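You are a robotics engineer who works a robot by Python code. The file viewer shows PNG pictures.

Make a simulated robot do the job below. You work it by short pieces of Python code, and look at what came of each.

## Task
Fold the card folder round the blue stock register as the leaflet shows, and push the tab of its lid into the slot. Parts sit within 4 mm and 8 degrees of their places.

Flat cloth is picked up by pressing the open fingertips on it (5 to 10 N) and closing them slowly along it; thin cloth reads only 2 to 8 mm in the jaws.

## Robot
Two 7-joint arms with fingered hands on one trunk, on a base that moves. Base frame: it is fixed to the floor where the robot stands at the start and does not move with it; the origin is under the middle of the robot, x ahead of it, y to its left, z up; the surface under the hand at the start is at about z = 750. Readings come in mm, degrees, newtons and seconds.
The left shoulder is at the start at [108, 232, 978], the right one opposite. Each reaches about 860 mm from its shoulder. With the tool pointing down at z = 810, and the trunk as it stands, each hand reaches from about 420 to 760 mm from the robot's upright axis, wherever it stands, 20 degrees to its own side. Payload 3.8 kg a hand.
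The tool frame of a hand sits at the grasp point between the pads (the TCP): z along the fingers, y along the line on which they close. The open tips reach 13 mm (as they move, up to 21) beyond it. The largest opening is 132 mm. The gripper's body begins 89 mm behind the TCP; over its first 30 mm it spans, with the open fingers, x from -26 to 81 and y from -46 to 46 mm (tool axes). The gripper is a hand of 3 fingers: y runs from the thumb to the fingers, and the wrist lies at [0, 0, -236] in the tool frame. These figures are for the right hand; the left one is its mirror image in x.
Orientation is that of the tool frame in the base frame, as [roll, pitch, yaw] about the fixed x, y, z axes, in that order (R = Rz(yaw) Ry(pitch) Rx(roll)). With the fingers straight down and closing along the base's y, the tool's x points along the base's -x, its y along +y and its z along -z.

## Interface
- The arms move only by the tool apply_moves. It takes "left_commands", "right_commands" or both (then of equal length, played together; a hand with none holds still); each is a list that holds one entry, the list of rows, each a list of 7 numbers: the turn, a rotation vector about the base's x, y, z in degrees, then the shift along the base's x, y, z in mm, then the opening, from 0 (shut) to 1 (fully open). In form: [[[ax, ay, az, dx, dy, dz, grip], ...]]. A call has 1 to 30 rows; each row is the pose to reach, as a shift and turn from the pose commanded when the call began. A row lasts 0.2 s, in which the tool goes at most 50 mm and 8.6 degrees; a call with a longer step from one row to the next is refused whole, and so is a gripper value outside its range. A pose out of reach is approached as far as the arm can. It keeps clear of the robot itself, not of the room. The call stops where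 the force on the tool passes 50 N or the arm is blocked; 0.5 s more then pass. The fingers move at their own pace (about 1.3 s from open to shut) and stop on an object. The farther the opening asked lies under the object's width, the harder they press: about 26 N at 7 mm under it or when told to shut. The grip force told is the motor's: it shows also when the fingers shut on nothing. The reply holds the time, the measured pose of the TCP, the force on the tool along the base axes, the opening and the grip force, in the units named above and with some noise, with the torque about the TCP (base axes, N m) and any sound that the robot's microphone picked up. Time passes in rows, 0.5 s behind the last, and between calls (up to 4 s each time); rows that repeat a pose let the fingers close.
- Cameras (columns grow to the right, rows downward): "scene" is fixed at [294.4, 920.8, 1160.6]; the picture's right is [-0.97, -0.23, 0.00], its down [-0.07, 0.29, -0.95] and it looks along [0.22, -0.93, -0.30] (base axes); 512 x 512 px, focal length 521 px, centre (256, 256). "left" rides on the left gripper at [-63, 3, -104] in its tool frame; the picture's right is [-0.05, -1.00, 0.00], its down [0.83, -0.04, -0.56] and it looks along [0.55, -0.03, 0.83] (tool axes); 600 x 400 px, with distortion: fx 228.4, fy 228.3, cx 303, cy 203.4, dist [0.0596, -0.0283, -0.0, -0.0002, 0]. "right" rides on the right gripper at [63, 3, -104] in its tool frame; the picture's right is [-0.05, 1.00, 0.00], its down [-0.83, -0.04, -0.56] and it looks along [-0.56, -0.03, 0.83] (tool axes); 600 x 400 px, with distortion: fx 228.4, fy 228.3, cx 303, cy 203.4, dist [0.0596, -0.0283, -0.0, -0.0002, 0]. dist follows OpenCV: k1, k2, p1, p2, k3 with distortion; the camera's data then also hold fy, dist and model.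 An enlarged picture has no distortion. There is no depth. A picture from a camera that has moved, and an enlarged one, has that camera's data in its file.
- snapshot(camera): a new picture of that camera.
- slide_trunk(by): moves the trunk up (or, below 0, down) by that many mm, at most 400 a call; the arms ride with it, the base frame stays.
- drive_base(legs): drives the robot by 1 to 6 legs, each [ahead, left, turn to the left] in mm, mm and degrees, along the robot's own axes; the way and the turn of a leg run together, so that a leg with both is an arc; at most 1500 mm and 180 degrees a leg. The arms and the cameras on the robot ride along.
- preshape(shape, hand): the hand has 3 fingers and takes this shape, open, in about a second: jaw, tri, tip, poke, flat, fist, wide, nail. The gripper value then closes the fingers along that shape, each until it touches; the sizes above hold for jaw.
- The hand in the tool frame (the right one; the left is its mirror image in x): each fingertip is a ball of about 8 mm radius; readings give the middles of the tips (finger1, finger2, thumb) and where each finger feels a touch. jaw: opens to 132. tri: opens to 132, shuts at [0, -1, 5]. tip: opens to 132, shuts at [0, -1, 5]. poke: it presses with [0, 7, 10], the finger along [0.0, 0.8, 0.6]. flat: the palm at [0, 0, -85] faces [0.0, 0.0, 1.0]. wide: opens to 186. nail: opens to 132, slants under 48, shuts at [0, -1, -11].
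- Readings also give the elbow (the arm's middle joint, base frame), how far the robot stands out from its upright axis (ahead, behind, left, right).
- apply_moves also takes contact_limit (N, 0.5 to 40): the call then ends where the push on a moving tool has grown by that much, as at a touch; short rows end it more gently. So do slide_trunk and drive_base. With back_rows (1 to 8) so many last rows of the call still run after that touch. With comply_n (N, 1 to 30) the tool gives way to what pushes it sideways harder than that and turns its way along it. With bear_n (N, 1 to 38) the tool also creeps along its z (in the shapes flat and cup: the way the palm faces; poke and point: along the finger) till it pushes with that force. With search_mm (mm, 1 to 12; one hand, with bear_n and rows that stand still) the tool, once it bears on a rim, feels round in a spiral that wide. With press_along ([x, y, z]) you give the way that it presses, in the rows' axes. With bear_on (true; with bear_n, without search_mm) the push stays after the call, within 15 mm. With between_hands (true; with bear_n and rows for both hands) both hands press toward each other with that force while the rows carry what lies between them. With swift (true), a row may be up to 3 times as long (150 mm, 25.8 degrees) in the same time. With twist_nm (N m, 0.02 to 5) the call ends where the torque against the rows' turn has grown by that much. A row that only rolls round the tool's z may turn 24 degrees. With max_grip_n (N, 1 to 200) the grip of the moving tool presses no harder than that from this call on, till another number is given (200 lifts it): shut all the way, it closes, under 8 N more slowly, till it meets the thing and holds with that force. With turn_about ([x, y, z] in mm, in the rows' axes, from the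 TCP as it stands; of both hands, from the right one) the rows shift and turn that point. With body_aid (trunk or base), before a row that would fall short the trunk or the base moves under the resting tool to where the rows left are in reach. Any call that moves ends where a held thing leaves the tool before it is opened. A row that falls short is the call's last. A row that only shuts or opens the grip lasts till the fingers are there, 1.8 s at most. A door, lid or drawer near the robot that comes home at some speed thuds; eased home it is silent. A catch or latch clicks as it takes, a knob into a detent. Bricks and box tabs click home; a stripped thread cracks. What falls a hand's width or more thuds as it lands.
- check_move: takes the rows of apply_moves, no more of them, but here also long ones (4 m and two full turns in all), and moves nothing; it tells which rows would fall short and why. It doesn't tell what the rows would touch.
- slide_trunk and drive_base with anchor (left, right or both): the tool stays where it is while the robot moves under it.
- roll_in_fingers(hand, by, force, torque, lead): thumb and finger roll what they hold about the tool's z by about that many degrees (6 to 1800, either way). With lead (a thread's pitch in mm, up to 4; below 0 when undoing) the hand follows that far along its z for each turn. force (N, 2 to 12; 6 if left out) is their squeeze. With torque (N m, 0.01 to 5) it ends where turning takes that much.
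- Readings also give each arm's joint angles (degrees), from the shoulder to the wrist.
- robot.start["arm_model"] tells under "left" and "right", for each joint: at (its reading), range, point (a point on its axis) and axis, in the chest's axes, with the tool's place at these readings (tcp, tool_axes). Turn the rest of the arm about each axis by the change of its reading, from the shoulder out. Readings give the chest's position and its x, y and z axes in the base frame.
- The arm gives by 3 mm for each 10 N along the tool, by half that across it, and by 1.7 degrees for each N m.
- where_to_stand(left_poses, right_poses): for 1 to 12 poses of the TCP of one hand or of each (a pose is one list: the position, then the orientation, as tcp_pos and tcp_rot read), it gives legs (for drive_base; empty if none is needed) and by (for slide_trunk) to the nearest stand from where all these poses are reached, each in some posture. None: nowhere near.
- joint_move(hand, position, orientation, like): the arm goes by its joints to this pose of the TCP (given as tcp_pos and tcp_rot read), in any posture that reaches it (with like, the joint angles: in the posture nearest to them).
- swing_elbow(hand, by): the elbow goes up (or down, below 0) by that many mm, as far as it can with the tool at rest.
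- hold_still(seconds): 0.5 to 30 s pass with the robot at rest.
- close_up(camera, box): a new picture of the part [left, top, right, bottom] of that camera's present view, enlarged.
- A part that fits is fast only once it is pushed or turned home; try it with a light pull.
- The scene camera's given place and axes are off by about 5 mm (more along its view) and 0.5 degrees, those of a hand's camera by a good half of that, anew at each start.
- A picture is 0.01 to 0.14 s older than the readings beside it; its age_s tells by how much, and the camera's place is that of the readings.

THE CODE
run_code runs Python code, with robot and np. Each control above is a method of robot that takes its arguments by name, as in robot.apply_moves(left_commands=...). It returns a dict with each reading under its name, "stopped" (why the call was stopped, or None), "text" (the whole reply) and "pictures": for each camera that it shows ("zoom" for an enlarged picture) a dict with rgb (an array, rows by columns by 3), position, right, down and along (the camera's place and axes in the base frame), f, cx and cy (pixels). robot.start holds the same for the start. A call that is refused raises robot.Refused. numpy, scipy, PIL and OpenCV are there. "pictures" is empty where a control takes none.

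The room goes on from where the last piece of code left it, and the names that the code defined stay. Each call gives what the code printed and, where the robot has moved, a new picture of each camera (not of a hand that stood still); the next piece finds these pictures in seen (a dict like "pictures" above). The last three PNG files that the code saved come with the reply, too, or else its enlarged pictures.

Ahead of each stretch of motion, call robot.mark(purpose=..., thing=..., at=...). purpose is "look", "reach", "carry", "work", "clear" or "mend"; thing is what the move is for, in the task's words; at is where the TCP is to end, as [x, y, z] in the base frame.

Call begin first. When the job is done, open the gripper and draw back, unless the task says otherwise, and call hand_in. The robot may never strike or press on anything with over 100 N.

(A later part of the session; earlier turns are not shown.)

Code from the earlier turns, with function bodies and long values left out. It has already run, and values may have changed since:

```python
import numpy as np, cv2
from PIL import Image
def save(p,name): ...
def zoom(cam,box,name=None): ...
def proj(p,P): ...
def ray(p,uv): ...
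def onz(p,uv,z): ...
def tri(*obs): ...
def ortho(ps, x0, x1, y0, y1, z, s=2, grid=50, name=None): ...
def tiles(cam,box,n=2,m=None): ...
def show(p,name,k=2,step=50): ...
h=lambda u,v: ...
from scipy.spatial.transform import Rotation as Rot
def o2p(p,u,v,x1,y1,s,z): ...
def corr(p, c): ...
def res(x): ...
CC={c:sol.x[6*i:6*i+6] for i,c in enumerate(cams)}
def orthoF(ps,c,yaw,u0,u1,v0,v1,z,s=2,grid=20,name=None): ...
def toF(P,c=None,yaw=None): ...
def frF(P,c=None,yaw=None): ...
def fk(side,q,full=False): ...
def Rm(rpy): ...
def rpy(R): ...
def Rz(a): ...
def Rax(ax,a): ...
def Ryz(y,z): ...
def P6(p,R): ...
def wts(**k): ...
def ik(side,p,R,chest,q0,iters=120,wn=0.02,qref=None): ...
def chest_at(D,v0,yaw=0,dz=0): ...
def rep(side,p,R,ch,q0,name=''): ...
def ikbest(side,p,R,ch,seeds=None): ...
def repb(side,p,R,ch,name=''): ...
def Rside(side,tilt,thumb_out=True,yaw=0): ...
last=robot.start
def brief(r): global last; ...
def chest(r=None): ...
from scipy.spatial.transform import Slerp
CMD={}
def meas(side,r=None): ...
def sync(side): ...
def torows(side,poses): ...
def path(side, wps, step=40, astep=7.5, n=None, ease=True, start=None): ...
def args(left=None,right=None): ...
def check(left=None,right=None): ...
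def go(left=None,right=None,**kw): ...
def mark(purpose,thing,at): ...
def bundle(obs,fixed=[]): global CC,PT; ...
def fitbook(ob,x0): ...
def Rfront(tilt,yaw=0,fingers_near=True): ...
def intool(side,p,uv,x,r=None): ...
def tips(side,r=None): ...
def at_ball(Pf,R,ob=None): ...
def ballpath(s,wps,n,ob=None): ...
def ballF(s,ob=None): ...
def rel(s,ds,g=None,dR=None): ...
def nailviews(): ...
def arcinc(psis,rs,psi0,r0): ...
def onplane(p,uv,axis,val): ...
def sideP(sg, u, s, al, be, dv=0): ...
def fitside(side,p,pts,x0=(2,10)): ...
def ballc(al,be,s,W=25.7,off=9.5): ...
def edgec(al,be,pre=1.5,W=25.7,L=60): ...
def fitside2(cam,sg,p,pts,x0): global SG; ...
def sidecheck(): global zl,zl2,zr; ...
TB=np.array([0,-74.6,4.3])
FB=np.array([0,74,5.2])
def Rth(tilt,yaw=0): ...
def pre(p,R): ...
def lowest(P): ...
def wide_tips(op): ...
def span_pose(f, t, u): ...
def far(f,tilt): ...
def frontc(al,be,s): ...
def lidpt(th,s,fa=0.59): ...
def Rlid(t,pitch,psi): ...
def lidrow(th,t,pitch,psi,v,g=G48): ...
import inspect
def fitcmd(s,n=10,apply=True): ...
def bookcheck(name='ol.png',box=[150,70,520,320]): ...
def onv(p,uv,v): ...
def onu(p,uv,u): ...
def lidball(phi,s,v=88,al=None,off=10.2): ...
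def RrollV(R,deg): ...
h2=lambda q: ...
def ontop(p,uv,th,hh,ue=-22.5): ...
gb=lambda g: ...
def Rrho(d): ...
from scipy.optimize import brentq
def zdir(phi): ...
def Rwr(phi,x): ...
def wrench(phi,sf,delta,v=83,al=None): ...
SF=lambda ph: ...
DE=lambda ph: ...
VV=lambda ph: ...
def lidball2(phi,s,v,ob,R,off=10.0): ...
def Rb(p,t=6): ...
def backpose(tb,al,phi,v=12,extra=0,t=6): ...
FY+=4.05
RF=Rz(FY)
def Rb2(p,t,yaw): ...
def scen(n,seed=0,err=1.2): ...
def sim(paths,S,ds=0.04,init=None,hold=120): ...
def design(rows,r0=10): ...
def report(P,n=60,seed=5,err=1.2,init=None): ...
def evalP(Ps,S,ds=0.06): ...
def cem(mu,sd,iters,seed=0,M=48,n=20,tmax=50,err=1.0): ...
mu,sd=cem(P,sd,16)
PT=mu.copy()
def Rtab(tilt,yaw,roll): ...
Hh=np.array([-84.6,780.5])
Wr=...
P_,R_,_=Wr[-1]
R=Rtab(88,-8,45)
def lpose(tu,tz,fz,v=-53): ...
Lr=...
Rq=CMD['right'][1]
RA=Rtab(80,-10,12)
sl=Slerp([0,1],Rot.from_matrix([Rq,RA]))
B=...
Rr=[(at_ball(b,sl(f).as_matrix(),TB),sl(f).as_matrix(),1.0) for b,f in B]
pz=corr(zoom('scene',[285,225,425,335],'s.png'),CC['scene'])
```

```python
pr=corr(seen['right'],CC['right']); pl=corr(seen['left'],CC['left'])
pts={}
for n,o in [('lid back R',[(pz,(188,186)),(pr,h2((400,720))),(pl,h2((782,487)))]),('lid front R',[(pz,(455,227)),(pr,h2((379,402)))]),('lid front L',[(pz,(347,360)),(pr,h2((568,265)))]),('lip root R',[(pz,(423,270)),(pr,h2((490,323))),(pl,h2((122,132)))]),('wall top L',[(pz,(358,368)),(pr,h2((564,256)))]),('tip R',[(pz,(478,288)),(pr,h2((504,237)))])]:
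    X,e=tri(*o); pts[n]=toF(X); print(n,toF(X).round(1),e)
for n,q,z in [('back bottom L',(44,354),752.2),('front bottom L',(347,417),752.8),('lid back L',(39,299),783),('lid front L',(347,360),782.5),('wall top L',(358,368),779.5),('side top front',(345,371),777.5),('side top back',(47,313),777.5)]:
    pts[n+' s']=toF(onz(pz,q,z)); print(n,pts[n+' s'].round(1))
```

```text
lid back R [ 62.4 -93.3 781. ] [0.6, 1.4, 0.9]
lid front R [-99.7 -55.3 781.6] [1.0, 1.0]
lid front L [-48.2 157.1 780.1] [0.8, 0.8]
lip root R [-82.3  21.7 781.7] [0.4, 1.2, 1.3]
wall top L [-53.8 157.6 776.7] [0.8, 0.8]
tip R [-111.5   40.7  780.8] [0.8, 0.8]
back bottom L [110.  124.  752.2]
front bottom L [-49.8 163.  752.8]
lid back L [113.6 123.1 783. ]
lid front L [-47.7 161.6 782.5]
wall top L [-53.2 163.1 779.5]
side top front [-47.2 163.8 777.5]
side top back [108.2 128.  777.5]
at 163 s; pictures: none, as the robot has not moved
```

```python
FC=frF((4.6,34.3,0)); FC[2]=0; FY-=13.5; RF=Rz(FY)
print({k:toF(Rz(0)@(frF((0,0,0))*0+ (Rz(FY+13.5)@(v-[4.6,34.3,0]))+FC)).round(1).tolist() for k,v in pts.items()})
fitcmd('right',n=6); print(ballF('right',TB),ballF('left',TB),ballF('left',FB))
def lpose(tu,tz,fz,v=-30,yaw=0,t=8):
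    p=brentq(lambda p:(RF.T@Rb2(p,t,yaw)@(FB-TB))[2]+tz-fz,-10,50); R=Rb2(p,t,yaw); return (at_ball((tu,v,tz),R,TB),R,1.0)
Lr=[lpose(98,773,790,-65,3.5,12),lpose(98,773,790,-65,3.5,12),lpose(98,773,790,-60,3,11),lpose(98,773,789.8,-48,2,10),lpose(97.5,773,789.5,-36,1,9),lpose(96,773,789.2,-30),lpose(93,773,789.2),lpose(89,773,789.2),lpose(86,772.5,789),lpose(84.5,772.5,789),lpose(84.5,772.5,789)]
Rq=CMD['right'][1]; RA=Rtab(80,-10,12); sl=Slerp([0,1],Rot.from_matrix([Rq,RA]))
B=[((-86,-121,770),0),((-98,-123,770),0.2),((-109,-112,769),0.5),((-111,-85,769),0.8),((-107,-58,769),1),((-100,-45,769),1),((-95,-43,769),1),((-91.5,-43,769),1),((-89,-43,769),1),((-88,-43,769),1),((-88,-43,769),1)]
Rr=[(at_ball(b,sl(f).as_matrix(),TB),sl(f).as_matrix(),1.0) for b,f in B]
Wr=[]
for (x,z,ro),tl in zip(PT,np.linspace(87,96,len(PT))):
    R=Rtab(tl,-2,ro); Wr.append((at_ball((Hh[0]+x,-10,Hh[1]+z),R,TB),R,1.0))
r=check(left=Lr,right=Rr); r=check(right=Rr[-1:]+[(at_ball((-128,-30,790),Rtab(85,-3,12),TB),Rtab(85,-3,12),1.0)]+Wr)
```

```text
{'lid back R': [86.0, -110.6, 781.0], 'lid front R': [-80.5, -111.5, 781.6], 'lid front L': [-80.0, 107.1, 780.1], 'lip root R': [-81.5, -32.5, 781.7], 'wall top L': [-85.5, 106.3, 776.7], 'tip R': [-114.4, -20.9, 780.8], 'back bottom L s': [81.6, 111.9, 752.2], 'front bottom L s': [-83.0, 112.5, 752.8], 'lid back L s': [85.2, 111.8, 783.0], 'lid front L s': [-80.6, 111.6, 782.5], 'wall top L s': [-86.3, 111.7, 779.5], 'side top front s': [-80.6, 113.8, 777.5], 'side top back s': [78.9, 115.3, 777.5]}
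right cmd-meas [ 1.84  1.92 -2.45  0.94 -0.62 -0.99] rms 0.3
[ -82.01531544 -112.85397189  769.21496341] [ 97.58595194 -66.35233216 773.        ] [-49.75428355 -75.55151721 790.        ]
CHECK right hand would fall short: row 3, 4, 5, 6, 7 (row 3: joint 4 at its end (1 is at the shoulder); short by 15.0 mm and 4.0 degrees; another posture of the arm reaches the last pose; with body_aid the robot looks for a place from which the rows are in reach)
left fingertips at the last pose, as now bent (base frame): [[270.0, -99.0, 787.0], [265.0, -123.0, 790.0], [411.0, -149.0, 773.0]]
right fingertips at the last pose, as now bent (base frame): [[213.0, -74.0, 909.0], [235.0, -83.0, 914.0], [240.0, -117.0, 768.0]]
CHECK every row is in reach
right fingertips at the last pose, as now bent (base frame): [[101.0, -41.0, 799.0], [108.0, -45.0, 822.0], [241.0, -83.0, 764.0]]
at 163 s; pictures: scene
```

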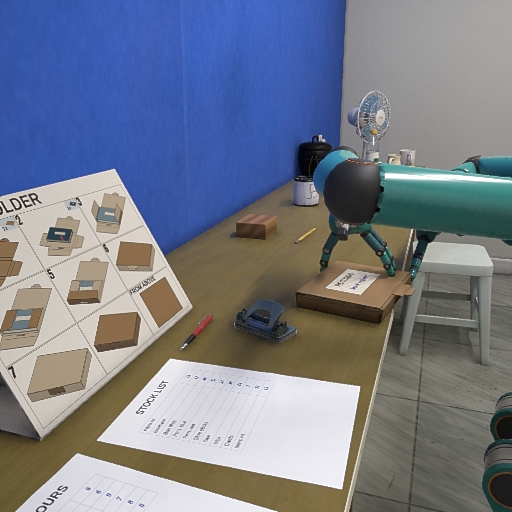

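```python
am=robot.start['arm_model']['right']; print(am)
print(last['chest position'],last['chest axes'],toF(last['right_elbow']).round(0))
```

```text
{'at': [-66.46, 87.64, 137.53, 116.05, -53.24, 115.16, 120.97], 'range': [[-66.0, 170.0], [-23.0, 147.0], [-147.0, 147.0], [2.0, 144.0], [-164.0, 164.0], [-115.0, 115.0], [-172.0, 172.0]], 'point': [[20.0, -173.9, 0.0], [1.3, -239.3, 11.7], [-28.4, -330.2, 26.3], [-89.0, -540.5, 88.6], [-55.9, -520.4, 180.5], [23.9, -426.1, 340.8], [55.3, -426.0, 295.6]], 'axis': [[0.0, -0.9553, 0.2955], [-0.3993, 0.2709, 0.8759], [-0.3067, -0.9398, 0.1508], [-0.9069, 0.3367, 0.2533], [0.3942, 0.4659, 0.7922], [-0.4236, 0.8571, -0.2932], [0.5706, 0.0011, -0.8212]], 'slides': [False, False, False, False, False, False, False], 'tcp': [158.7, -425.8, 146.7], 'tool_axes': [[-0.8212, -0.0006, -0.5706], [-0.0011, 1.0, 0.0005], [0.5706, 0.0011, -0.8212]]}
[-76.2, -141.0, 975.0] [[0.8006, -0.2093, -0.5615], [0.2531, 0.9674, 0.0003], [0.5431, -0.1424, 0.8275]] [-136. -634.  928.]
at 163 s; pictures: none, as the robot has not moved
```

```python
ca=np.array(last['chest axes']); cp=np.array(last['chest position'])
sh=cp+np.array([1.3,-239.3,11.7])@ca; print('shoulder',toF(sh).round(0))
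P,R=meas('right'); print('now',np.linalg.norm(P+R@[0,0,-236]-sh).round(0),last['right_joint angles'][3])
for P,R,g in Rr[:8]+[(at_ball((-128,-30,790),Rtab(85,-3,12),TB),Rtab(85,-3,12),1.0)]+Wr: w=P+R@[0,0,-236]; print(toF(w).round(0),np.linalg.norm(w-sh).round(0))
```

```text
shoulder [-377. -389.  984.]
now 315.0 138.6
[ -88. -345.  884.] 309.0
[-111. -347.  884.] 288.0
[-137. -335.  883.] 266.0
[-155. -305.  883.] 258.0
[-161. -276.  883.] 264.0
[-154. -263.  883.] 276.0
[-149. -261.  883.] 281.0
[-146. -261.  883.] 283.0
[-156. -262.  884.] 274.0
[-148. -246.  874.] 292.0
[-149. -247.  865.] 294.0
[-161. -249.  845.] 293.0
[-174. -249.  824.] 294.0
[-178. -250.  800.] 305.0
[-177. -250.  789.] 312.0
[-178. -249.  771.] 324.0
[-176. -249.  763.] 330.0
at 163 s; pictures: none, as the robot has not moved
```

```python
mark('reach','tab of the lid',meas('right')[0])
r=robot.slide_trunk(by=70,anchor='both'); brief(r)
print(tips('left'),tips('right'))
ca=np.array(last['chest axes']); cp=np.array(last['chest position']); sh=cp+np.array([1.3,-239.3,11.7])@ca; print('shoulder',toF(sh).round(0))
print([np.linalg.norm(P+R@[0,0,-236]-sh).round(0) for P,R,g in Rr+Wr])
fitcmd('left',n=6); fitcmd('right',n=6); print(ballF('right',TB),ballF('left',TB),ballF('left',FB))
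pz=corr(zoom('scene',[285,225,425,335],'s.png'),CC['scene'])
```

```text
t 164.4 stopped: None
  l F [ 24.7 -70.4 786. ] rot [172.5, -13.0, -99.7] f [1.3, 1.1, 4.6] tq [0.09, 0.25, -0.07] op 131.2 g 0.1 q [113, 61, -81, 107, -77, 71, 72] tips [[-11.8, 74.0, 5.0], [12.0, 74.1, 6.4], [-0.3, -75.5, 4.0]]
  r F [ -99.5 -107.9  842.5] rot [101.3, 11.5, 171.6] f [-1.7, -3.1, 1.3] tq [-0.24, 0.1, -0.05] op 131.9 g 0.0 q [73, 68, -64, 131, -47, 15, 98] tips [[12.1, 74.0, 6.1], [-11.4, 73.6, 6.6], [-0.2, -75.0, 3.8]]
  > left_touch: [[-13.2, 73.4, 11.3], -, -]
  > right_touch: [-, -, [-2.3, -74.1, 10.8]]
[[-50.2 -65.  787.9]
 [-48.2 -88.4 791.9]
 [ 98.9 -66.1 772.5]] [[-127.9  -90.6  910. ]
 [-105.   -87.5  914.2]
 [ -83.3 -117.   769.7]]
shoulder [-389. -389. 1043.]
[np.float64(343.0), np.float64(323.0), np.float64(303.0), np.float64(295.0), np.float64(300.0), np.float64(311.0), np.float64(315.0), np.float64(318.0), np.float64(320.0), np.float64(321.0), np.float64(321.0), np.float64(327.0), np.float64(331.0), np.float64(333.0), np.float64(336.0), np.float64(350.0), np.float64(359.0), np.float64(371.0), np.float64(379.0)]
left cmd-meas [-0.52  0.77 -0.22 -1.19 -0.15 -0.08] rms 0.37
right cmd-meas [ 1.36  1.53  0.49  1.03 -0.4  -0.53] rms 0.3
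[ -82.67853396 -113.39123854  770.35978495] [ 97.4383601  -66.2346431  772.65278264] [-49.87986801 -75.70806345 789.69285231]
at 164 s; pictures: scene, s.png
```

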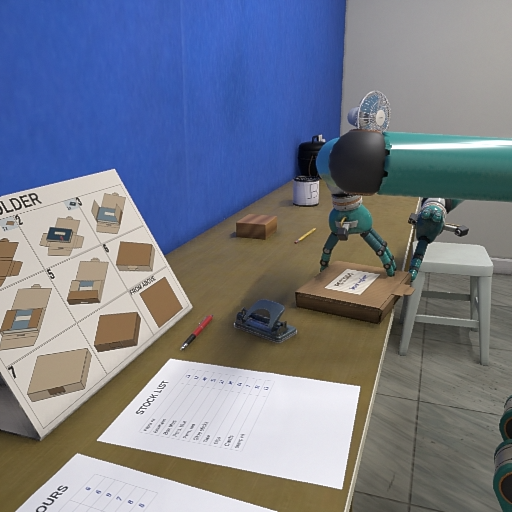

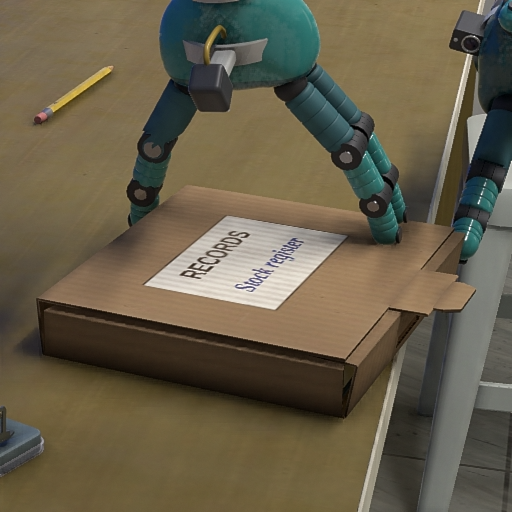

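```python
Lr=[lpose(98,772.7,789.7,-66,3.5,12),lpose(98.5,773,790,-64,3.5,12),lpose(98.5,773,790,-58,3,11),lpose(98.5,773,789.8,-47,2,10),lpose(98.5,773,789.5,-36,1,9),lpose(97,773,789.2,-30),lpose(93.5,773,789.2),lpose(89.5,773,789.2),lpose(86,772.5,789),lpose(84.3,772.5,789),lpose(84.3,772.5,789)]
Rq=CMD['right'][1]; RA=Rtab(82,-7,12); sl=Slerp([0,1],Rot.from_matrix([Rq,RA]))
B=[((-86,-121,770),0),((-97,-123.5,770),0.15),((-106,-112,769),0.4),((-107,-85,769),0.7),((-105,-58,769),0.9),((-100.5,-46,769),1),((-95.5,-44,769),1),((-91.5,-44,769),1),((-89,-44,769),1),((-88,-44,769),1),((-88,-44,769),1)]
Rr=[(at_ball(b,sl(f).as_matrix(),TB),sl(f).as_matrix(),1.0) for b,f in B]
r=check(left=Lr,right=Rr)
if 'every row' in r['text']:
    mark('work','front wall and back wall',Rr[-1][0])
    r=go(left=Lr,right=Rr)
    print(tips('left'),tips('right'))
    pz=corr(zoom('scene',[290,230,425,335],'s.png'),CC['scene'])
```

```text
CHECK every row is in reach
left fingertips at the last pose, as now bent (base frame): [[271.0, -99.0, 788.0], [265.0, -122.0, 789.0], [411.0, -149.0, 773.0]]
right fingertips at the last pose, as now bent (base frame): [[209.0, -81.0, 910.0], [231.0, -89.0, 915.0], [240.0, -118.0, 769.0]]
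t 167.1 stopped: None
  l F [ 13.  -28.9 786.5] rot [173.4, -6.9, -104.2] f [4.7, -1.6, 3.6] tq [0.04, 0.07, 0.0] op 131.1 g 0.1 q [114, 65, -82, 111, -79, 76, 69] tips [[-12.2, 73.2, 5.4], [12.0, 74.1, 6.4], [-0.1, -76.1, 3.5]]
  r F [-106.7  -38.   841.6] rot [98.7, 11.0, 160.7] f [-5.3, 0.2, 0.1] tq [0.03, 0.37, -0.04] op 131.9 g 0.1 q [94, 57, -92, 135, -41, -20, 94] tips [[12.1, 74.0, 6.1], [-11.4, 73.6, 6.6], [-0.2, -75.0, 3.8]]
  > left_touch: [[-11.3, 73.4, 11.0], -, [0.3, -67.9, -2.9]]
  > right_touch: [-, -, [-6.5, -77.3, 5.7]]
  > left joints allow a turn about the tool's z of: [240.0, -100.0]
  > right joints allow a turn about the tool's z of: [230.0, -310.0]
[[-60.6 -17.7 788.1]
 [-61.2 -41.9 790.1]
 [ 88.2 -28.9 774.4]] [[-131.1  -19.   910.2]
 [-108.   -20.2  914.2]
 [ -92.9  -46.6  768.3]]
at 167 s; pictures: scene, right, left, s.png
```

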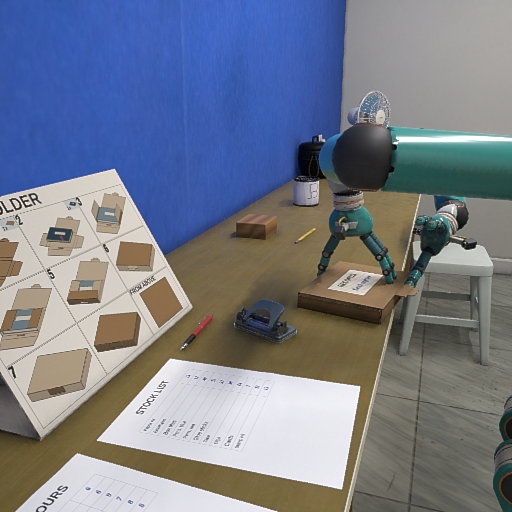

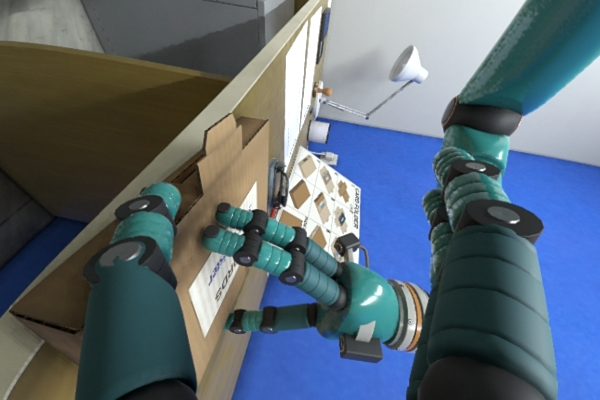

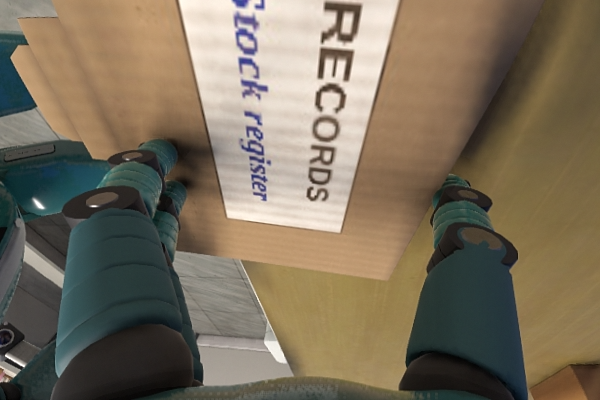

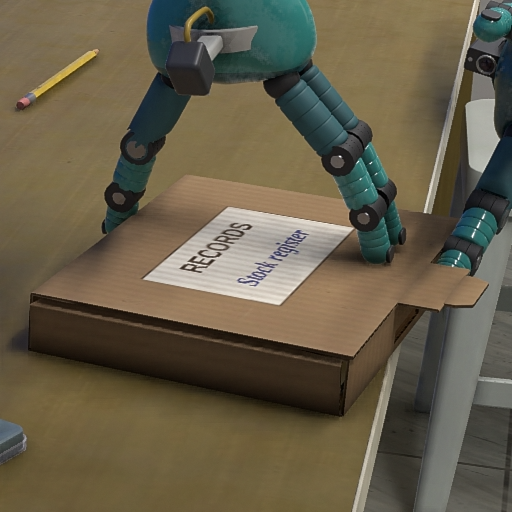

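```python
pz=corr(zoom('scene',[372,275,432,330],'s.png'),CC['scene']); pr=corr(zoom('right',[140,90,300,240],'r.png'),CC['right'])
pz0=corr(zoom('scene',[290,230,425,335]),CC['scene'])
for n,q,z in [('back bottom L',(29,350),752.2),('front bottom L',(340,416),752.8),('lid back L',(31,293),783),('lid front L',(353,357),782.3),('side top front',(342,368),777.5),('side top back',(32,305),777.5)]:
    print(n,toF(onz(pz0,q,z)).round(1))
```

```text
back bottom L [ 79.6 113.5 752.2]
front bottom L [-83.3 115.4 752.8]
lid back L [ 80.  111.8 783. ]
lid front L [-86.3 111.4 782.3]
side top front [-82.6 115.6 777.5]
side top back [ 78.3 114.  777.5]
at 167 s; pictures: s.png, r.png
```

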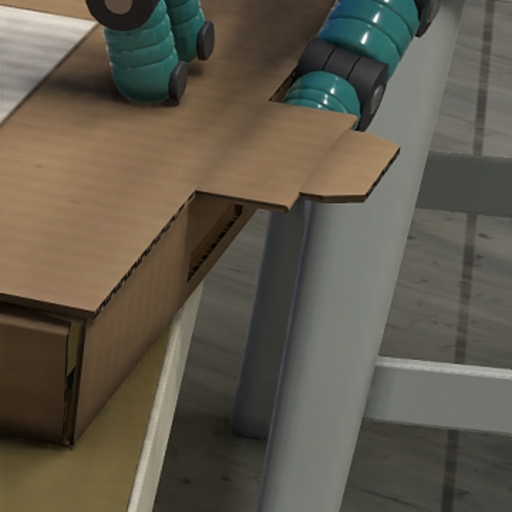

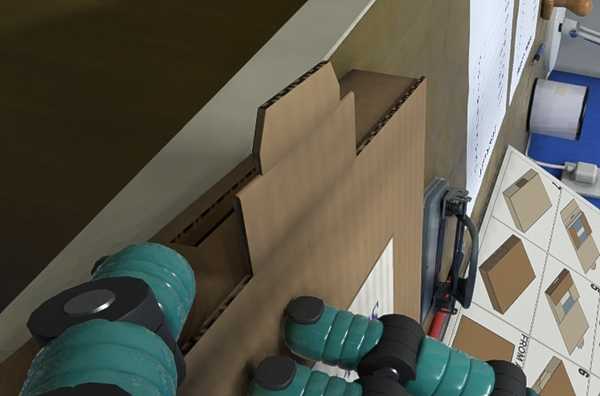

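```python
for n,a,b in [('tip R',(400,147),(265,109)),('tip L',(364,197),(330,62)),('T R (lip corner)',(356,116),(240,195)),('T L (lip corner)',(290,205),(353,91)),('H R',(270,100),(253,275)),('H L',(195,191),(356,156)),('lid front L',(93,311),(426,77)),('front bottom L',(72,446),(352,70))]:
    X,e=tri((pz,a),(pr,b)); print(n,toF(X).round(1),e,' right only @781.3',toF(onz(pr,b,781.3)).round(1))
print('slot L bottom',onu(pz,(187,283),-83.8),'slot L top',onu(pz,(189,258),-84),'base bottom',onu(pz,(185,300),-83.6))
print('slot R bottom',onu(pr,(170,243),-83.8),'slot R top',onu(pr,(197,247),-84))
```

```text
tip R [-121.6  -16.9  781.2] [1.1, 1.1]  right only @781.3 [-123.1  -18.1  781.3]
tip L [-121.2   17.5  781.1] [0.9, 0.9]  right only @781.3 [-122.6   15.9  781.3]
T R (lip corner) [-108.3  -31.2  781.3] [1.3, 1.3]  right only @781.3 [-110.2  -32.4  781.3]
T L (lip corner) [-108.4   31.6  781.4] [1.3, 1.3]  right only @781.3 [-110.1   30.   781.3]
H R [-88.  -32.  781.3] [1.2, 1.2]  right only @781.3 [-90.  -33.2 781.3]
H L [-87.4  32.6 781. ] [1.2, 1.2]  right only @781.3 [-89.9  29.9 781.3]
lid front L [-86.6 110.3 781.2] [1.3, 1.3]  right only @781.3 [-89.  106.8 781.3]
front bottom L [-84.2 109.6 749.5] [1.2, 1.2]  right only @781.3 [-116.1   30.1  781.3]
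slot L bottom [-83.8  20.9 754.6] slot L top [-84.   21.9 761.1] base bottom [-83.6  20.6 750.2]
slot R bottom [-83.8 -20.7 752. ] slot R top [-84.  -20.4 759. ]
at 167 s; pictures: none, as the robot has not moved
```

```python
Hh=np.array([-88.5,780.5])
Lr=[lpose(84.3,772,787.5),lpose(84.3,771.3,786)]
Rq=CMD['right'][1]; RA=Rtab(87,-2,PT[0,2]); sl=Slerp([0,1],Rot.from_matrix([Rq,RA]))
B=[((-88,-44,769),0),((-91,-44,769),0),((-103,-47,770),0.15),((-122,-46,777),0.45),((-135,-33,787),0.75),((-135,-17,790),0.95),((-132,-10,788.5),1),((-132,-10,788.5),1)]
Rr=[(at_ball(b,sl(f).as_matrix(),TB),sl(f).as_matrix(),1.0) for b,f in B]
r=check(left=Lr,right=Rr)
if 'every row' in r['text']:
    mark('reach','tab of the lid',Rr[-1][0])
    r=go(left=Lr,right=Rr)
    print(tips('left'),tips('right'))
    pz=corr(zoom('scene',[372,270,442,330],'s.png'),CC['scene']); pr=corr(zoom('right',[100,120,280,280],'r.png'),CC['right'])
```

```text
CHECK every row is in reach
left fingertips at the last pose, as now bent (base frame): [[271.0, -99.0, 784.0], [265.0, -122.0, 786.0], [413.0, -149.0, 772.0]]
right fingertips at the last pose, as now bent (base frame): [[176.0, -53.0, 933.0], [199.0, -60.0, 937.0], [207.0, -74.0, 788.0]]
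t 169.2 stopped: None
  l F [ 10.5 -29.2 784.7] rot [173.6, -6.8, -104.2] f [1.9, 0.6, 6.1] tq [0.18, 0.41, -0.02] op 131.1 g 0.0 q [114, 65, -82, 111, -79, 76, 70] tips [[-12.1, 75.5, 3.9], [12.9, 73.9, 5.3], [-0.6, -75.0, 4.9]]
  r F [-142.5  -10.9  862.7] rot [93.4, 8.9, 164.2] f [0.1, 0.0, 0.2] tq [-0.01, 0.0, 0.03] op 131.2 g 0.0 q [91, 52, -88, 136, -42, -20, 94] tips [[12.1, 74.0, 6.1], [-11.4, 73.6, 6.6], [-0.2, -75.0, 3.8]]
  > left_touch: [[-12.4, 75.0, 10.2], [11.2, 72.3, 11.7], [-0.3, -65.9, -2.3]]
  > left joints allow a turn about the tool's z of: [240.0, -100.0]
  > right joints allow a turn about the tool's z of: [230.0, -320.0]
[[-65.2 -18.  787.8]
 [-63.3 -42.9 789.2]
 [ 84.4 -28.8 771.5]] [[-1.657e+02 -1.000e-01  9.335e+02]
 [-1.424e+02  1.000e-01  9.367e+02]
 [-1.307e+02 -1.160e+01  7.885e+02]]
at 169 s; pictures: scene, right, s.png, r.png
```

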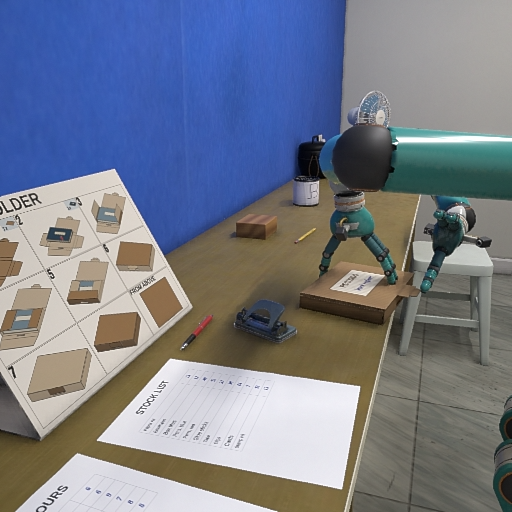

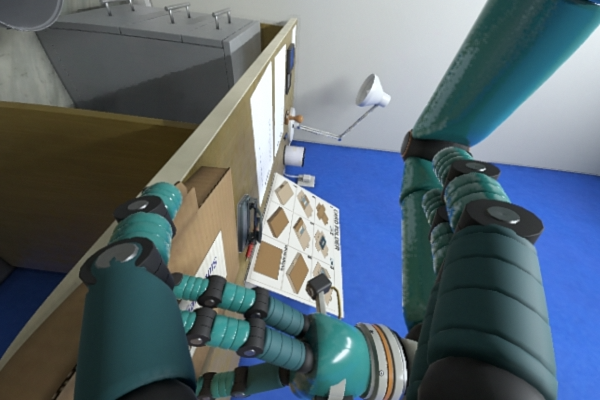

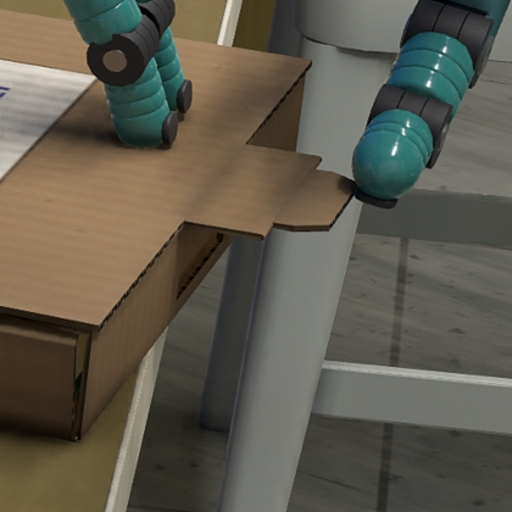

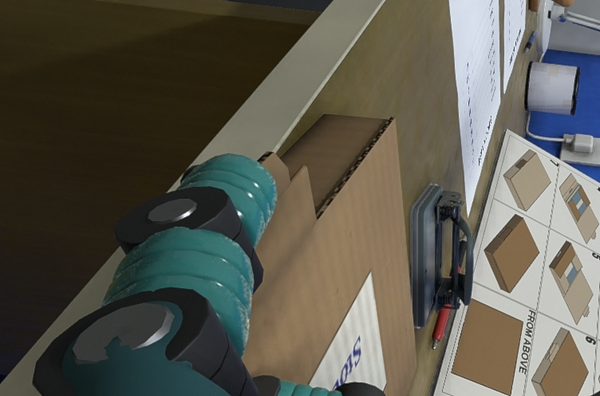

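```python
for n,a,b in [('tip L',(329,226),(273,153)),('T L',(265,234),(305,166)),('H L',(184,222),(319,218)),('lid front L',(98,326),(394,119)),('front bottom L',(78,440),(326,114))]:
    X,e=tri((pz,a),(pr,b)); print(n,toF(X).round(1),e)
print('scene: tip R',toF(onz(pz,(354,180),781.3)).round(1),'tip L',toF(onz(pz,(329,226),781.3)).round(1),'H L',toF(onz(pz,(184,222),781.3)).round(1),'H R',toF(onz(pz,(247,143),781.3)).round(1),'front R',toF(onz(pz,(311,60),781.3)).round(1),'front L',toF(onz(pz,(98,326),781.3)).round(1))
bt=frF(tips('right')[2]); print('ball projects to',proj(pz,bt).round(1))
im=np.asarray(pz['rgb']).astype(np.uint8).copy(); c=proj(pz,bt); rad=8*pz['f']/np.linalg.norm(bt-pz['position'])
cv2.circle(im,(int(c[0]*16),int(c[1]*16)),int(rad*16),(255,255,0),1,cv2.LINE_AA,4); Image.fromarray(cv2.resize(im[100:300,260:460],None,fx=4,fy=4,interpolation=cv2.INTER_CUBIC)).save('a.png'); print(rad)
```

```text
tip L [-125.1   16.8  781.2] [0.6, 0.6]
T L [-112.2   31.3  781.4] [0.9, 0.9]
H L [-91.5  33.2 781.5] [0.6, 0.6]
lid front L [-90.5 109.6 781.1] [0.7, 0.7]
front bottom L [-88.3 110.6 750.3] [0.8, 0.8]
scene: tip R [-122.9  -20.4  781.3] tip L [-124.5   16.1  781.3] H L [-90.7  31.5 781.3] H R [-90.9 -34.7 781.3] front R [ -90.5 -112.2  781.3] front L [-89.9 109.  781.3]
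ball projects to [379.1 170.5]
28.658916464139317
at 169 s; pictures: a.png
```

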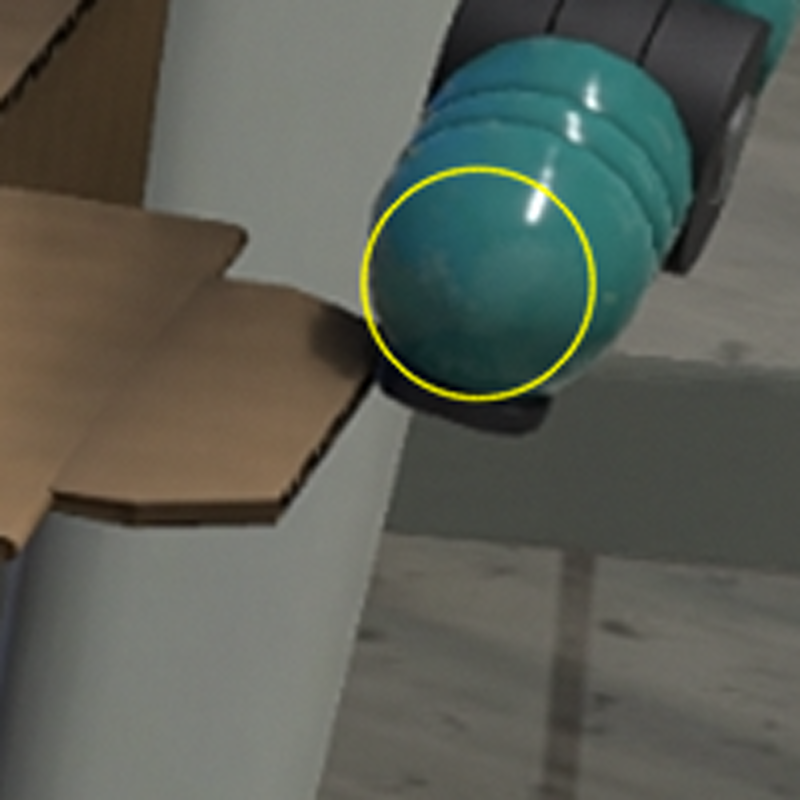

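```python
q=lambda x,y:(260+x/4,100+y/4)
print('ball',onv(pz,q(508,268),-11.6),'tip mid-plane',onv(pz,q(368,370),-11.6),'tip L',onv(pz,q(280,511),17))
c=proj(pr,bt); rad=9*pr['f']/np.linalg.norm(bt-pr['position']); im=np.asarray(pr['rgb']).astype(np.uint8).copy()
cv2.circle(im,(int(c[0]*16),int(c[1]*16)),int(rad*16),(255,255,0),1,cv2.LINE_AA,4); Image.fromarray(cv2.resize(im[100:300,140:340],None,fx=4,fy=4,interpolation=cv2.INTER_CUBIC)).save('a.png')
print(toF(onz(pr,(273,153),781.3)).round(1),toF(onz(pr,(319,218),781.3)).round(1))
r=robot.check_move(right_commands=[[[0,0,0,0,0,0,1.0]]]); print(r['text']); print(frF(tips('right')[2]), ballF('right',TB))
```

```text
ball [-132.6  -11.6  789.8] tip mid-plane [-124.3  -11.6  781. ] tip L [-125.    17.   781.2]
[-126.    16.2  781.3] [-92.3  32.8 781.3]
every row is in reach
right fingertips at the last pose, as now bent (base frame): [[176.0, -53.0, 933.0], [199.0, -60.0, 937.0], [207.0, -74.0, 788.0]]
[207.4994648  -74.80736411 788.5       ] [-132.   -10.   788.5]
at 169 s; pictures: scene, a.png
```

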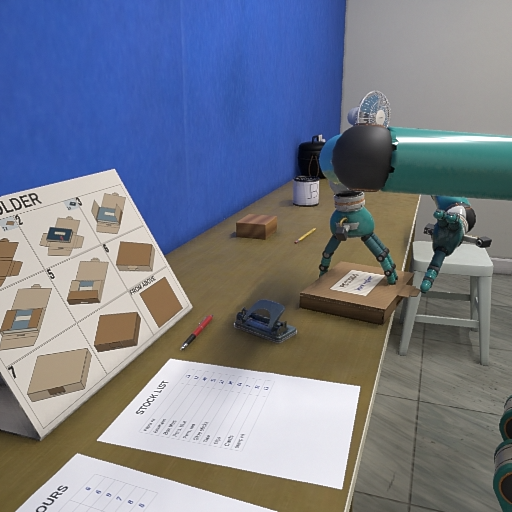

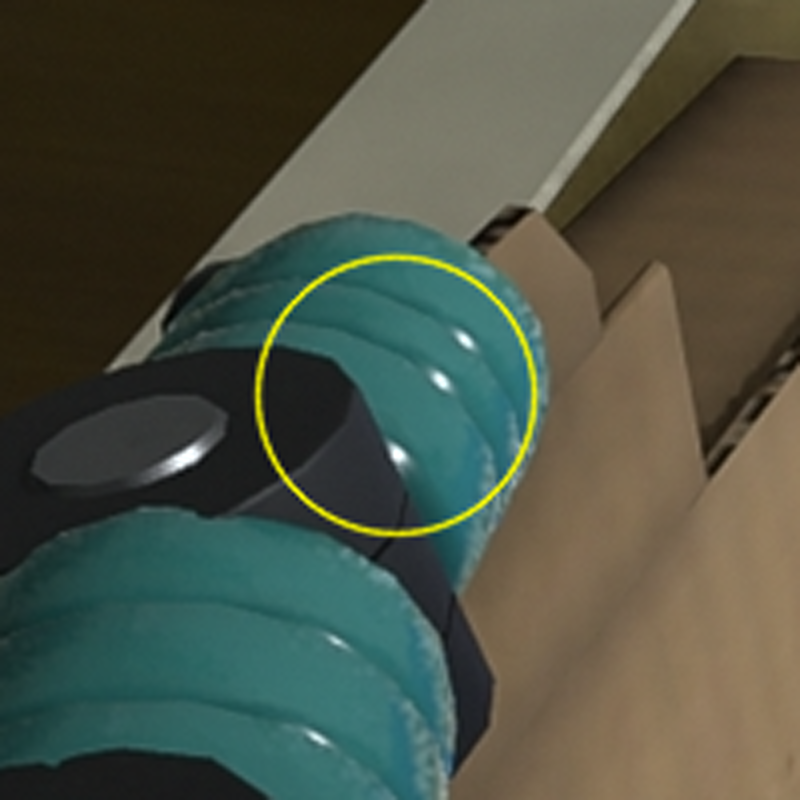

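```python
src=inspect.getsource(sim).replace("circ=[((0,0),8.0),((4.2,-9.2),1.3),((-4.2,-9.2),1.3)]","circ=[((0,0),9.0),((4.2,-9.6),1.3),((-4.2,-9.6),1.3)]")
exec(src)
def evalP(Ps,S,ds=0.06):
    n=len(S['mu']); M=len(Ps); SS={k:np.tile(v,M) for k,v in S.items()}
    o,inf=sim(np.repeat(Ps,n,0),SS,ds=ds,hold=40)
    dm=inf['dmax']; c=np.minimum(np.clip(138-dm,0,None)/30+np.clip(dm-155,0,None)/30+np.clip(inf['wall']-1,0,None)*0.3+np.clip(inf['tip']-1,0,None)*0.2+np.clip(inf['f']-4.5,0,None)*0.15,3.5)
    c=c.reshape(M,n); L=np.abs(np.diff(Ps[:,:,2],axis=1)).sum(1)
    return c.mean(1)+0.002*L,o,inf
P=PT.copy(); P[:,0]+=[-0.8,-0.9,-1,-1,-0.9,-0.8,-0.5,0]; P[:,1]+=[0.6,0.4,0,-0.2,-0.4,-0.6,-0.6,0]; P[-1]+= [0.5,1,0]
sd=np.tile([0.6,0.6,2.5],(len(P),1))
mu,sd=cem(P,sd,12,seed=3,err=2.0,n=24,M=40); print(); S,o,inf=report(mu,err=2.0,n=100)
```

```text
0 0.25 [0.24 0.24] | 1 0.18 [0.16 0.17] | 2 0.15 [0.15 0.15] | 3 0.17 [0.15 0.15] | 4 0.15 [0.15 0.15] | 5 0.16 [0.14 0.14] | 6 0.16 [0.15 0.16] | 7 0.16 [0.15 0.15] | 8 0.31 [0.16 0.16] | 9 0.18 [0.15 0.16] | 10 0.14 [0.13 0.14] | 11 0.15 [0.15 0.15] | 
[-42.6   3.7  18.7] [0. 0. 0. 1. 2.] [0. 0. 0. 1. 2.]
[-40.9  -6.1  29.9] [ 6.  8.  9. 11. 12.] [ 5.  7.  9. 11. 19.]
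[-38.3 -12.6  45.4] [ 5.  8. 10. 14. 17.] [10. 16. 27. 36. 43.]
[-30.1 -20.6  55.9] [ 7. 11. 14. 16. 20.] [57. 61. 65. 68. 70.]
[-25.6 -21.8  64.5] [ 6. 10. 13. 16. 21.] [74. 78. 82. 84. 86.]
[-17.6 -19.3  74. ] [ 0.  6. 10. 15. 21.] [108. 112. 116. 119. 121.]
[-12.7 -14.3  79.3] [-6.  0.  3.  6. 10.] [135. 140. 144. 147. 151.]
[-12.7 -14.3  79.3] [-7. -1.  2.  4.  9.] [136. 141. 145. 148. 152.]
{'wall': [0.0, 0.0, 0.0, 0.0, 0.0], 'tip': [0.0, 0.0, 0.0, 0.0, 0.0], 'f': [2.1, 2.7, 3.2, 3.9, 4.7], 'dmax': [136.5, 141.2, 145.4, 148.7, 152.2]} ok 0.99
at 169 s; pictures: none, as the robot has not moved
```

```python
PT=mu.copy(); Hh=np.array([-90.1,780.2])
pre=np.array([(-41.9,8.3,12),(-45,7.3,14),(-45,4.2,17)])
S=scen(100,9,1.5); o,inf=sim(np.repeat(np.vstack([pre,PT])[None],100,0),S); print('ok',(inf['dmax']>125).mean())
def tabrows(P,tl0,tl1,step=4.0,v=-10):
    out=[]
    for a,b in zip(P,P[1:]):
        n=max(1,int(np.ceil(max(np.linalg.norm((b-a)[:2])/step,abs(b[2]-a[2])/7))))
        out+=[a+(b-a)*(i+1)/n for i in range(n)]
    rows=[]
    for x,tl in zip(out,np.linspace(tl0,tl1,len(out))):
        R=Rtab(tl,-2,x[2]); rows.append((at_ball((Hh[0]+x[0],v,Hh[1]+x[1]),R,TB),R,1.0))
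    return rows
Rr=tabrows(np.vstack([pre,PT[:5]]),87,92); Rall=Rr+tabrows(PT[4:],92.5,96); print(len(Rr),len(Rall))
r=check(right=Rall)
if 'every row' in r['text']:
    mark('work','tab of the lid',Rr[-1][0])
    r=go(right=Rr)
    print(tips('left'),tips('right'))
    pz=corr(zoom('scene',[372,275,432,330],'s.png'),CC['scene']); pr=corr(zoom('right',[100,120,280,280],'r.png'),CC['right'])
```

```text
ok 0.99
14 21
CHECK every row is in reach
right fingertips at the last pose, as now bent (base frame): [[93.0, -36.0, 782.0], [97.0, -40.0, 805.0], [235.0, -81.0, 766.0]]
t 172.5 stopped: None
  l F [ 10.2 -28.3 785.5] rot [173.2, -6.9, -104.2] f [1.8, 0.6, 7.4] tq [0.22, 0.46, 0.03] op 132.1 g 0.1 q [113, 65, -82, 111, -79, 76, 70] tips [[-12.0, 74.2, 5.3], [12.9, 73.9, 5.3], [0.5, -75.8, 3.7]]
  r F [-182.8  -13.6  801.6] rot [88.1, 56.3, 161.5] f [1.1, -0.3, 0.6] tq [0.0, 0.01, 0.02] op 132.1 g 0.0 q [84, 46, -100, 130, -75, -29, 65] tips [[12.1, 74.0, 6.1], [-11.4, 73.6, 6.6], [-0.2, -75.0, 3.8]]
  > left_touch: [[-12.8, 74.2, 10.5], -, [0.4, -66.5, -5.1]]
  > right joints allow a turn about the tool's z of: [280.0, -250.0]
[[-64.3 -17.3 787.6]
 [-63.6 -42.  790.5]
 [ 85.1 -29.  773. ]] [[-250.9   -6.1  832.7]
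 [-237.5   -6.3  852. ]
 [-120.2  -10.9  760.2]]
at 172 s; pictures: scene, right, s.png, r.png
```

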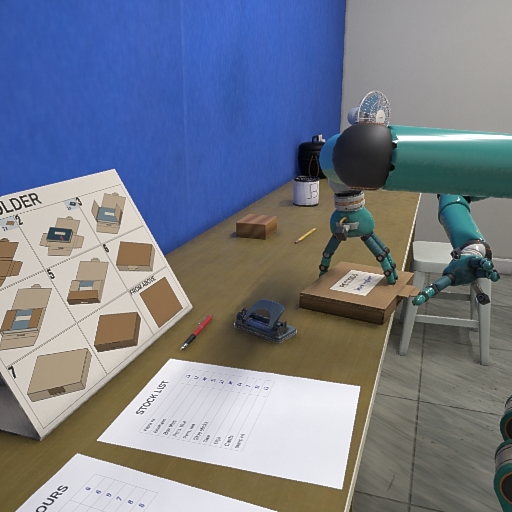

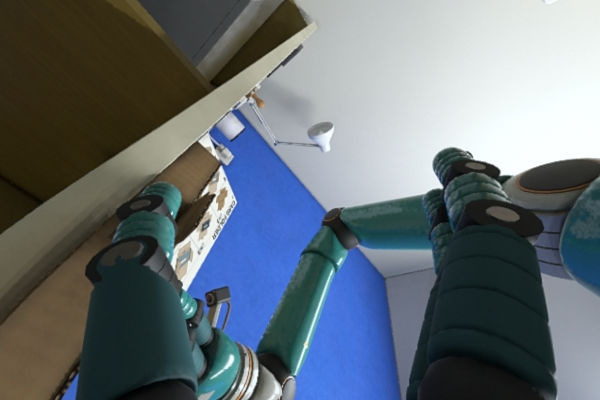

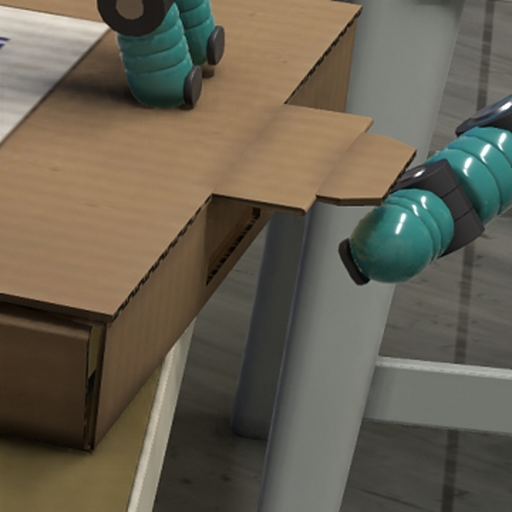

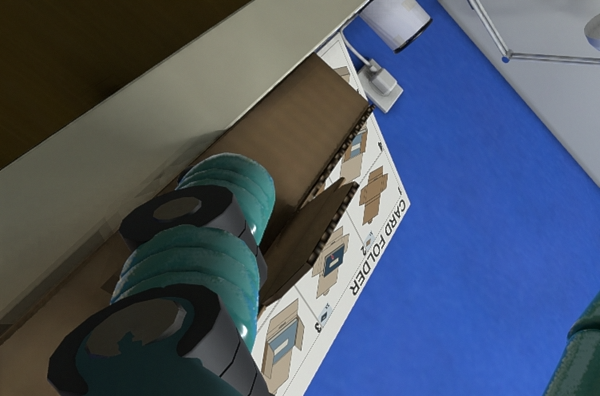

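```python
print('scene: tip R',toF(onz(pz,(417,149),781.3)).round(1),'tip L',toF(onz(pz,(383,200),781.3)).round(1),'H L',toF(onz(pz,(213,195),781.3)).round(1),'T L',toF(onz(pz,(308,209),781.3)).round(1),'front L',toF(onz(pz,(112,317),781.3)).round(1),'bottom L',toF(onz(pz,(92,451),752.8)).round(1))
bt=frF(tips('right')[2]); im=np.asarray(pz['rgb']).astype(np.uint8).copy(); c=proj(pz,bt); rad=9*pz['f']/np.linalg.norm(bt-pz['position'])
cv2.circle(im,(int(c[0]*16),int(c[1]*16)),int(rad*16),(255,255,0),1,cv2.LINE_AA,4); Image.fromarray(cv2.resize(im[120:320,290:490],None,fx=4,fy=4,interpolation=cv2.INTER_CUBIC)).save('a.png'); print(c,rad,ballF('right',TB))
```

```text
scene: tip R [-124.1  -18.9  781.3] tip L [-124.4   16.4  781.3] H L [-90.4  31.7 781.3] T L [-111.    29.8  781.3] front L [-89.6 109.6 781.3] bottom L [-89.1 115.4 752.8]
[383.20300218 242.63354321] 37.22196996575298 [-120.17005547  -10.          759.57899702]
at 172 s; pictures: a.png
```

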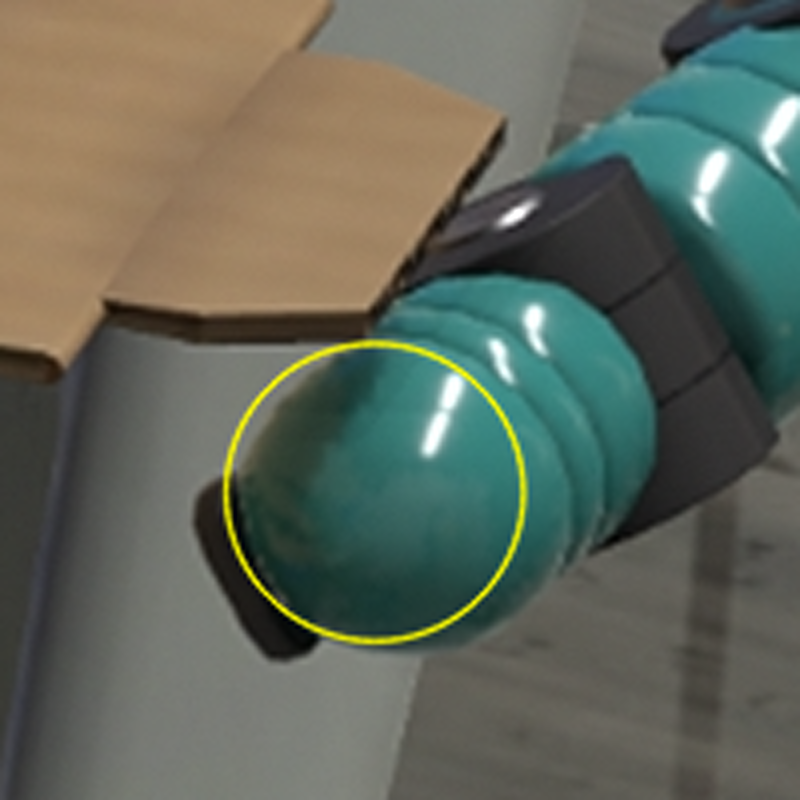

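```python
src2=src.replace("L1,L2=20.3,14.0","L1,L2=20.3,13.3").replace("((0,0),9.0)","((0,0),8.2)").replace("kc=15.;","kc0=15.;")
src2=src2.replace("for (o,rad) in circ:","for (o,rad) in circ:\n                kc=S['kp'] if rad>5 else kc0")
src2=src2.replace("ft[j]-kc*(v*tt_)","ft[j]-10*(v*tt_)")
exec(src2)
def scen(n,seed=0,err=1.2,Mr=(12,40)):
    g=np.random.default_rng(seed)
    typ=g.integers(0,3,n); ey=np.array([13,6,18.])[typ]; hh=np.array([0.23,0.45,0.1])[typ]
    Mt=g.uniform(*Mr,n); ratio=1.45*np.exp(g.uniform(-0.4,0.4,n))
    return dict(ey=np.radians(ey),hh=hh,Mt=Mt,Ml=Mt*ratio,mu=g.uniform(0.38,0.6,n),du=g.uniform(-err,err,n),dz=g.uniform(-err,err,n),kp=g.uniform(2,6,n))
done=np.vstack([pre,PT[:5]])
S=scen(200,9,1.5); o,inf=sim(np.repeat(done[None],200,0),S)
fail=(np.abs(o[:,-1,1])<12)&(np.abs(o[:,-1,0])<12); print('slip share',fail.mean())
for k in ['du','dz','Mt','mu','kp','ey']: print(k,S[k][fail].mean().round(2),S[k][~fail].mean().round(2))
print('rest of lip after slip',np.percentile(o[fail,-1,0],[10,50,90]))
```

```text
slip share 0.33
du -0.83 0.59
dz -0.26 0.1
Mt 27.39 25.52
mu 0.48 0.48
kp 3.86 4.07
ey 0.23 0.23
rest of lip after slip [-5.44824434e-09  0.00000000e+00  1.14162965e-07]
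at 172 s; pictures: none, as the robot has not moved
```

```python
_scen=scen
def scen(n,seed=0,err=1.2,Mr=(12,45)):
    S=_scen(n,seed,err,Mr); S['du']=S['du']-0.5; return S
def evalP(Ps,S,ds=0.06):
    n=len(S['mu']); M=len(Ps); SS={k:np.tile(v,M) for k,v in S.items()}
    o,inf=sim(np.repeat(Ps,n,0),SS,ds=ds,hold=40)
    dm=inf['dmax']; c=np.minimum(np.clip(132-dm,0,None)/30+np.clip(dm-155,0,None)/30+np.clip(inf['wall']-1,0,None)*0.3+np.clip(inf['tip']-1,0,None)*0.2+np.clip(inf['f']-5,0,None)*0.1,3.5)
    c=c.reshape(M,n); L=np.abs(np.diff(Ps[:,:,2],axis=1)).sum(1)
    return c.mean(1)+0.001*L,o,inf
P=PT.copy(); P[:,0]+=[2,2.5,2.5,2,1.5,1,0.5,0]; P[:,1]+=[0,0,0.7,1.5,1.8,2,2,1.5]; P[:,2]-=8
P=np.vstack([P[:1]+[-4,1.5,0],P]); sd=np.tile([0.8,0.8,3.5],(len(P),1))
mu,sd=cem(P,sd,14,seed=4,err=2.0,n=28,M=40,tmax=70); print(); S,o,inf=report(mu,err=2.0,n=150)
```

```text
0 1.06 [0.71 0.77] | 1 0.42 [0.37 0.38] | 2 0.44 [0.34 0.34] | 3 0.53 [0.4  0.43] | 4 0.34 [0.09 0.09] | 5 0.21 [0.11 0.19] | 6 0.39 [0.22 0.22] | 7 0.41 [0.22 0.23] | 8 0.46 [0.13 0.16] | 9 0.16 [0.16 0.16] | 10 0.32 [0.11 0.14] | 11 0.27 [0.11 0.14] | 12 0.17 [0.16 0.16] | 13 0.24 [0.14 0.16] | 
[-45.    6.5  10.8] [0. 0. 0. 0. 0.] [0. 0. 0. 0. 0.]
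[-40.7   3.5  15.5] [0. 0. 0. 0. 1.] [0. 0. 0. 0. 1.]
[-38.5  -4.1  31.5] [3. 5. 6. 7. 9.] [ 3.  5.  6.  8. 19.]
[-35.5 -10.   45.3] [-2.  2.  8. 11. 14.] [ 9. 12. 21. 41. 52.]
[-28.5 -17.6  61. ] [ 2.  5.  7.  9. 25.] [42. 59. 66. 72. 78.]
[-24.3 -18.1  67. ] [ 0.  3.  5.  7. 31.] [48. 78. 84. 90. 95.]
[-17.1 -16.9  72.5] [-1.  2.  6.  9. 35.] [ 73. 109. 114. 118. 124.]
[-12.5 -12.4  81.6] [-9. -4. -1.  2. 26.] [101. 134. 139. 144. 152.]
[-12.5 -12.4  81.6] [-10.  -5.  -1.   1.  24.] [103. 136. 140. 145. 153.]
{'wall': [0.0, 0.0, 0.0, 0.0, 0.0], 'tip': [0.0, 0.0, 0.0, 0.0, 0.0], 'f': [2.3, 3.5, 4.2, 5.0, 11.0], 'dmax': [102.9, 136.0, 140.8, 145.3, 153.4]} ok 0.92
at 172 s; pictures: none, as the robot has not moved
```

```python
PT2=mu.copy()
back=np.array([PT[4],(-42,-19,47),(-49,-8,31),(-49,4,16),PT2[0]])
Rr=tabrows(back,91,87,step=9)+tabrows(PT2[:4],87,88.5,step=3.2); Rr+=[Rr[-1]]*2; print(len(Rr))
r=check(right=Rr)
if 'every row' in r['text']:
    mark('mend','tab of the lid',Rr[-1][0])
    r=go(right=Rr)
    print(tips('left'),tips('right'),ballF('right',TB))
    pz=corr(zoom('scene',[387,275,432,320],'s.png'),CC['scene']); pr=corr(zoom('right',[100,120,280,280],'r.png'),CC['right'])
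```

```text
19
CHECK every row is in reach
right fingertips at the last pose, as now bent (base frame): [[127.0, -43.0, 896.0], [147.0, -48.0, 909.0], [210.0, -75.0, 776.0]]
t 176.8 stopped: None
  l F [ 10.5 -28.3 785.9] rot [173.3, -7.0, -104.1] f [2.8, -1.0, 7.1] tq [0.26, 0.6, 0.01] op 131.9 g 0.0 q [113, 65, -82, 111, -79, 76, 70] tips [[-12.0, 74.2, 5.3], [12.9, 73.9, 5.3], [0.3, -75.4, 3.9]]
  r F [-170.2  -10.7  842.3] rot [92.4, 31.5, 164.7] f [-3.0, 0.9, -0.1] tq [0.09, 0.17, 0.03] op 131.4 g 0.0 q [90, 49, -96, 136, -55, -27, 78] tips [[12.1, 74.0, 6.1], [-11.4, 73.6, 6.6], [0.4, -73.8, 4.8]]
  > left_mean force: [2.41, -0.72, 7.8]
  > left_touch: [[-13.0, 73.3, 10.7], -, [0.2, -67.3, -3.1]]
  > right_mean force: [-2.82, 1.02, 0.09]
  > right_touch: [-, -, [-6.1, -81.1, 7.0]]
  > right joints allow a turn about the tool's z of: [250.0, -290.0]
[[-64.  -17.4 787.8]
 [-63.2 -42.2 790.8]
 [ 85.  -28.7 773.4]] [[-219.    -1.5  898.8]
 [-198.8   -1.   910.7]
 [-131.9   -9.1  779. ]] [-128.57565082  -10.          776.11477407]
at 177 s; pictures: scene, right, s.png, r.png
```

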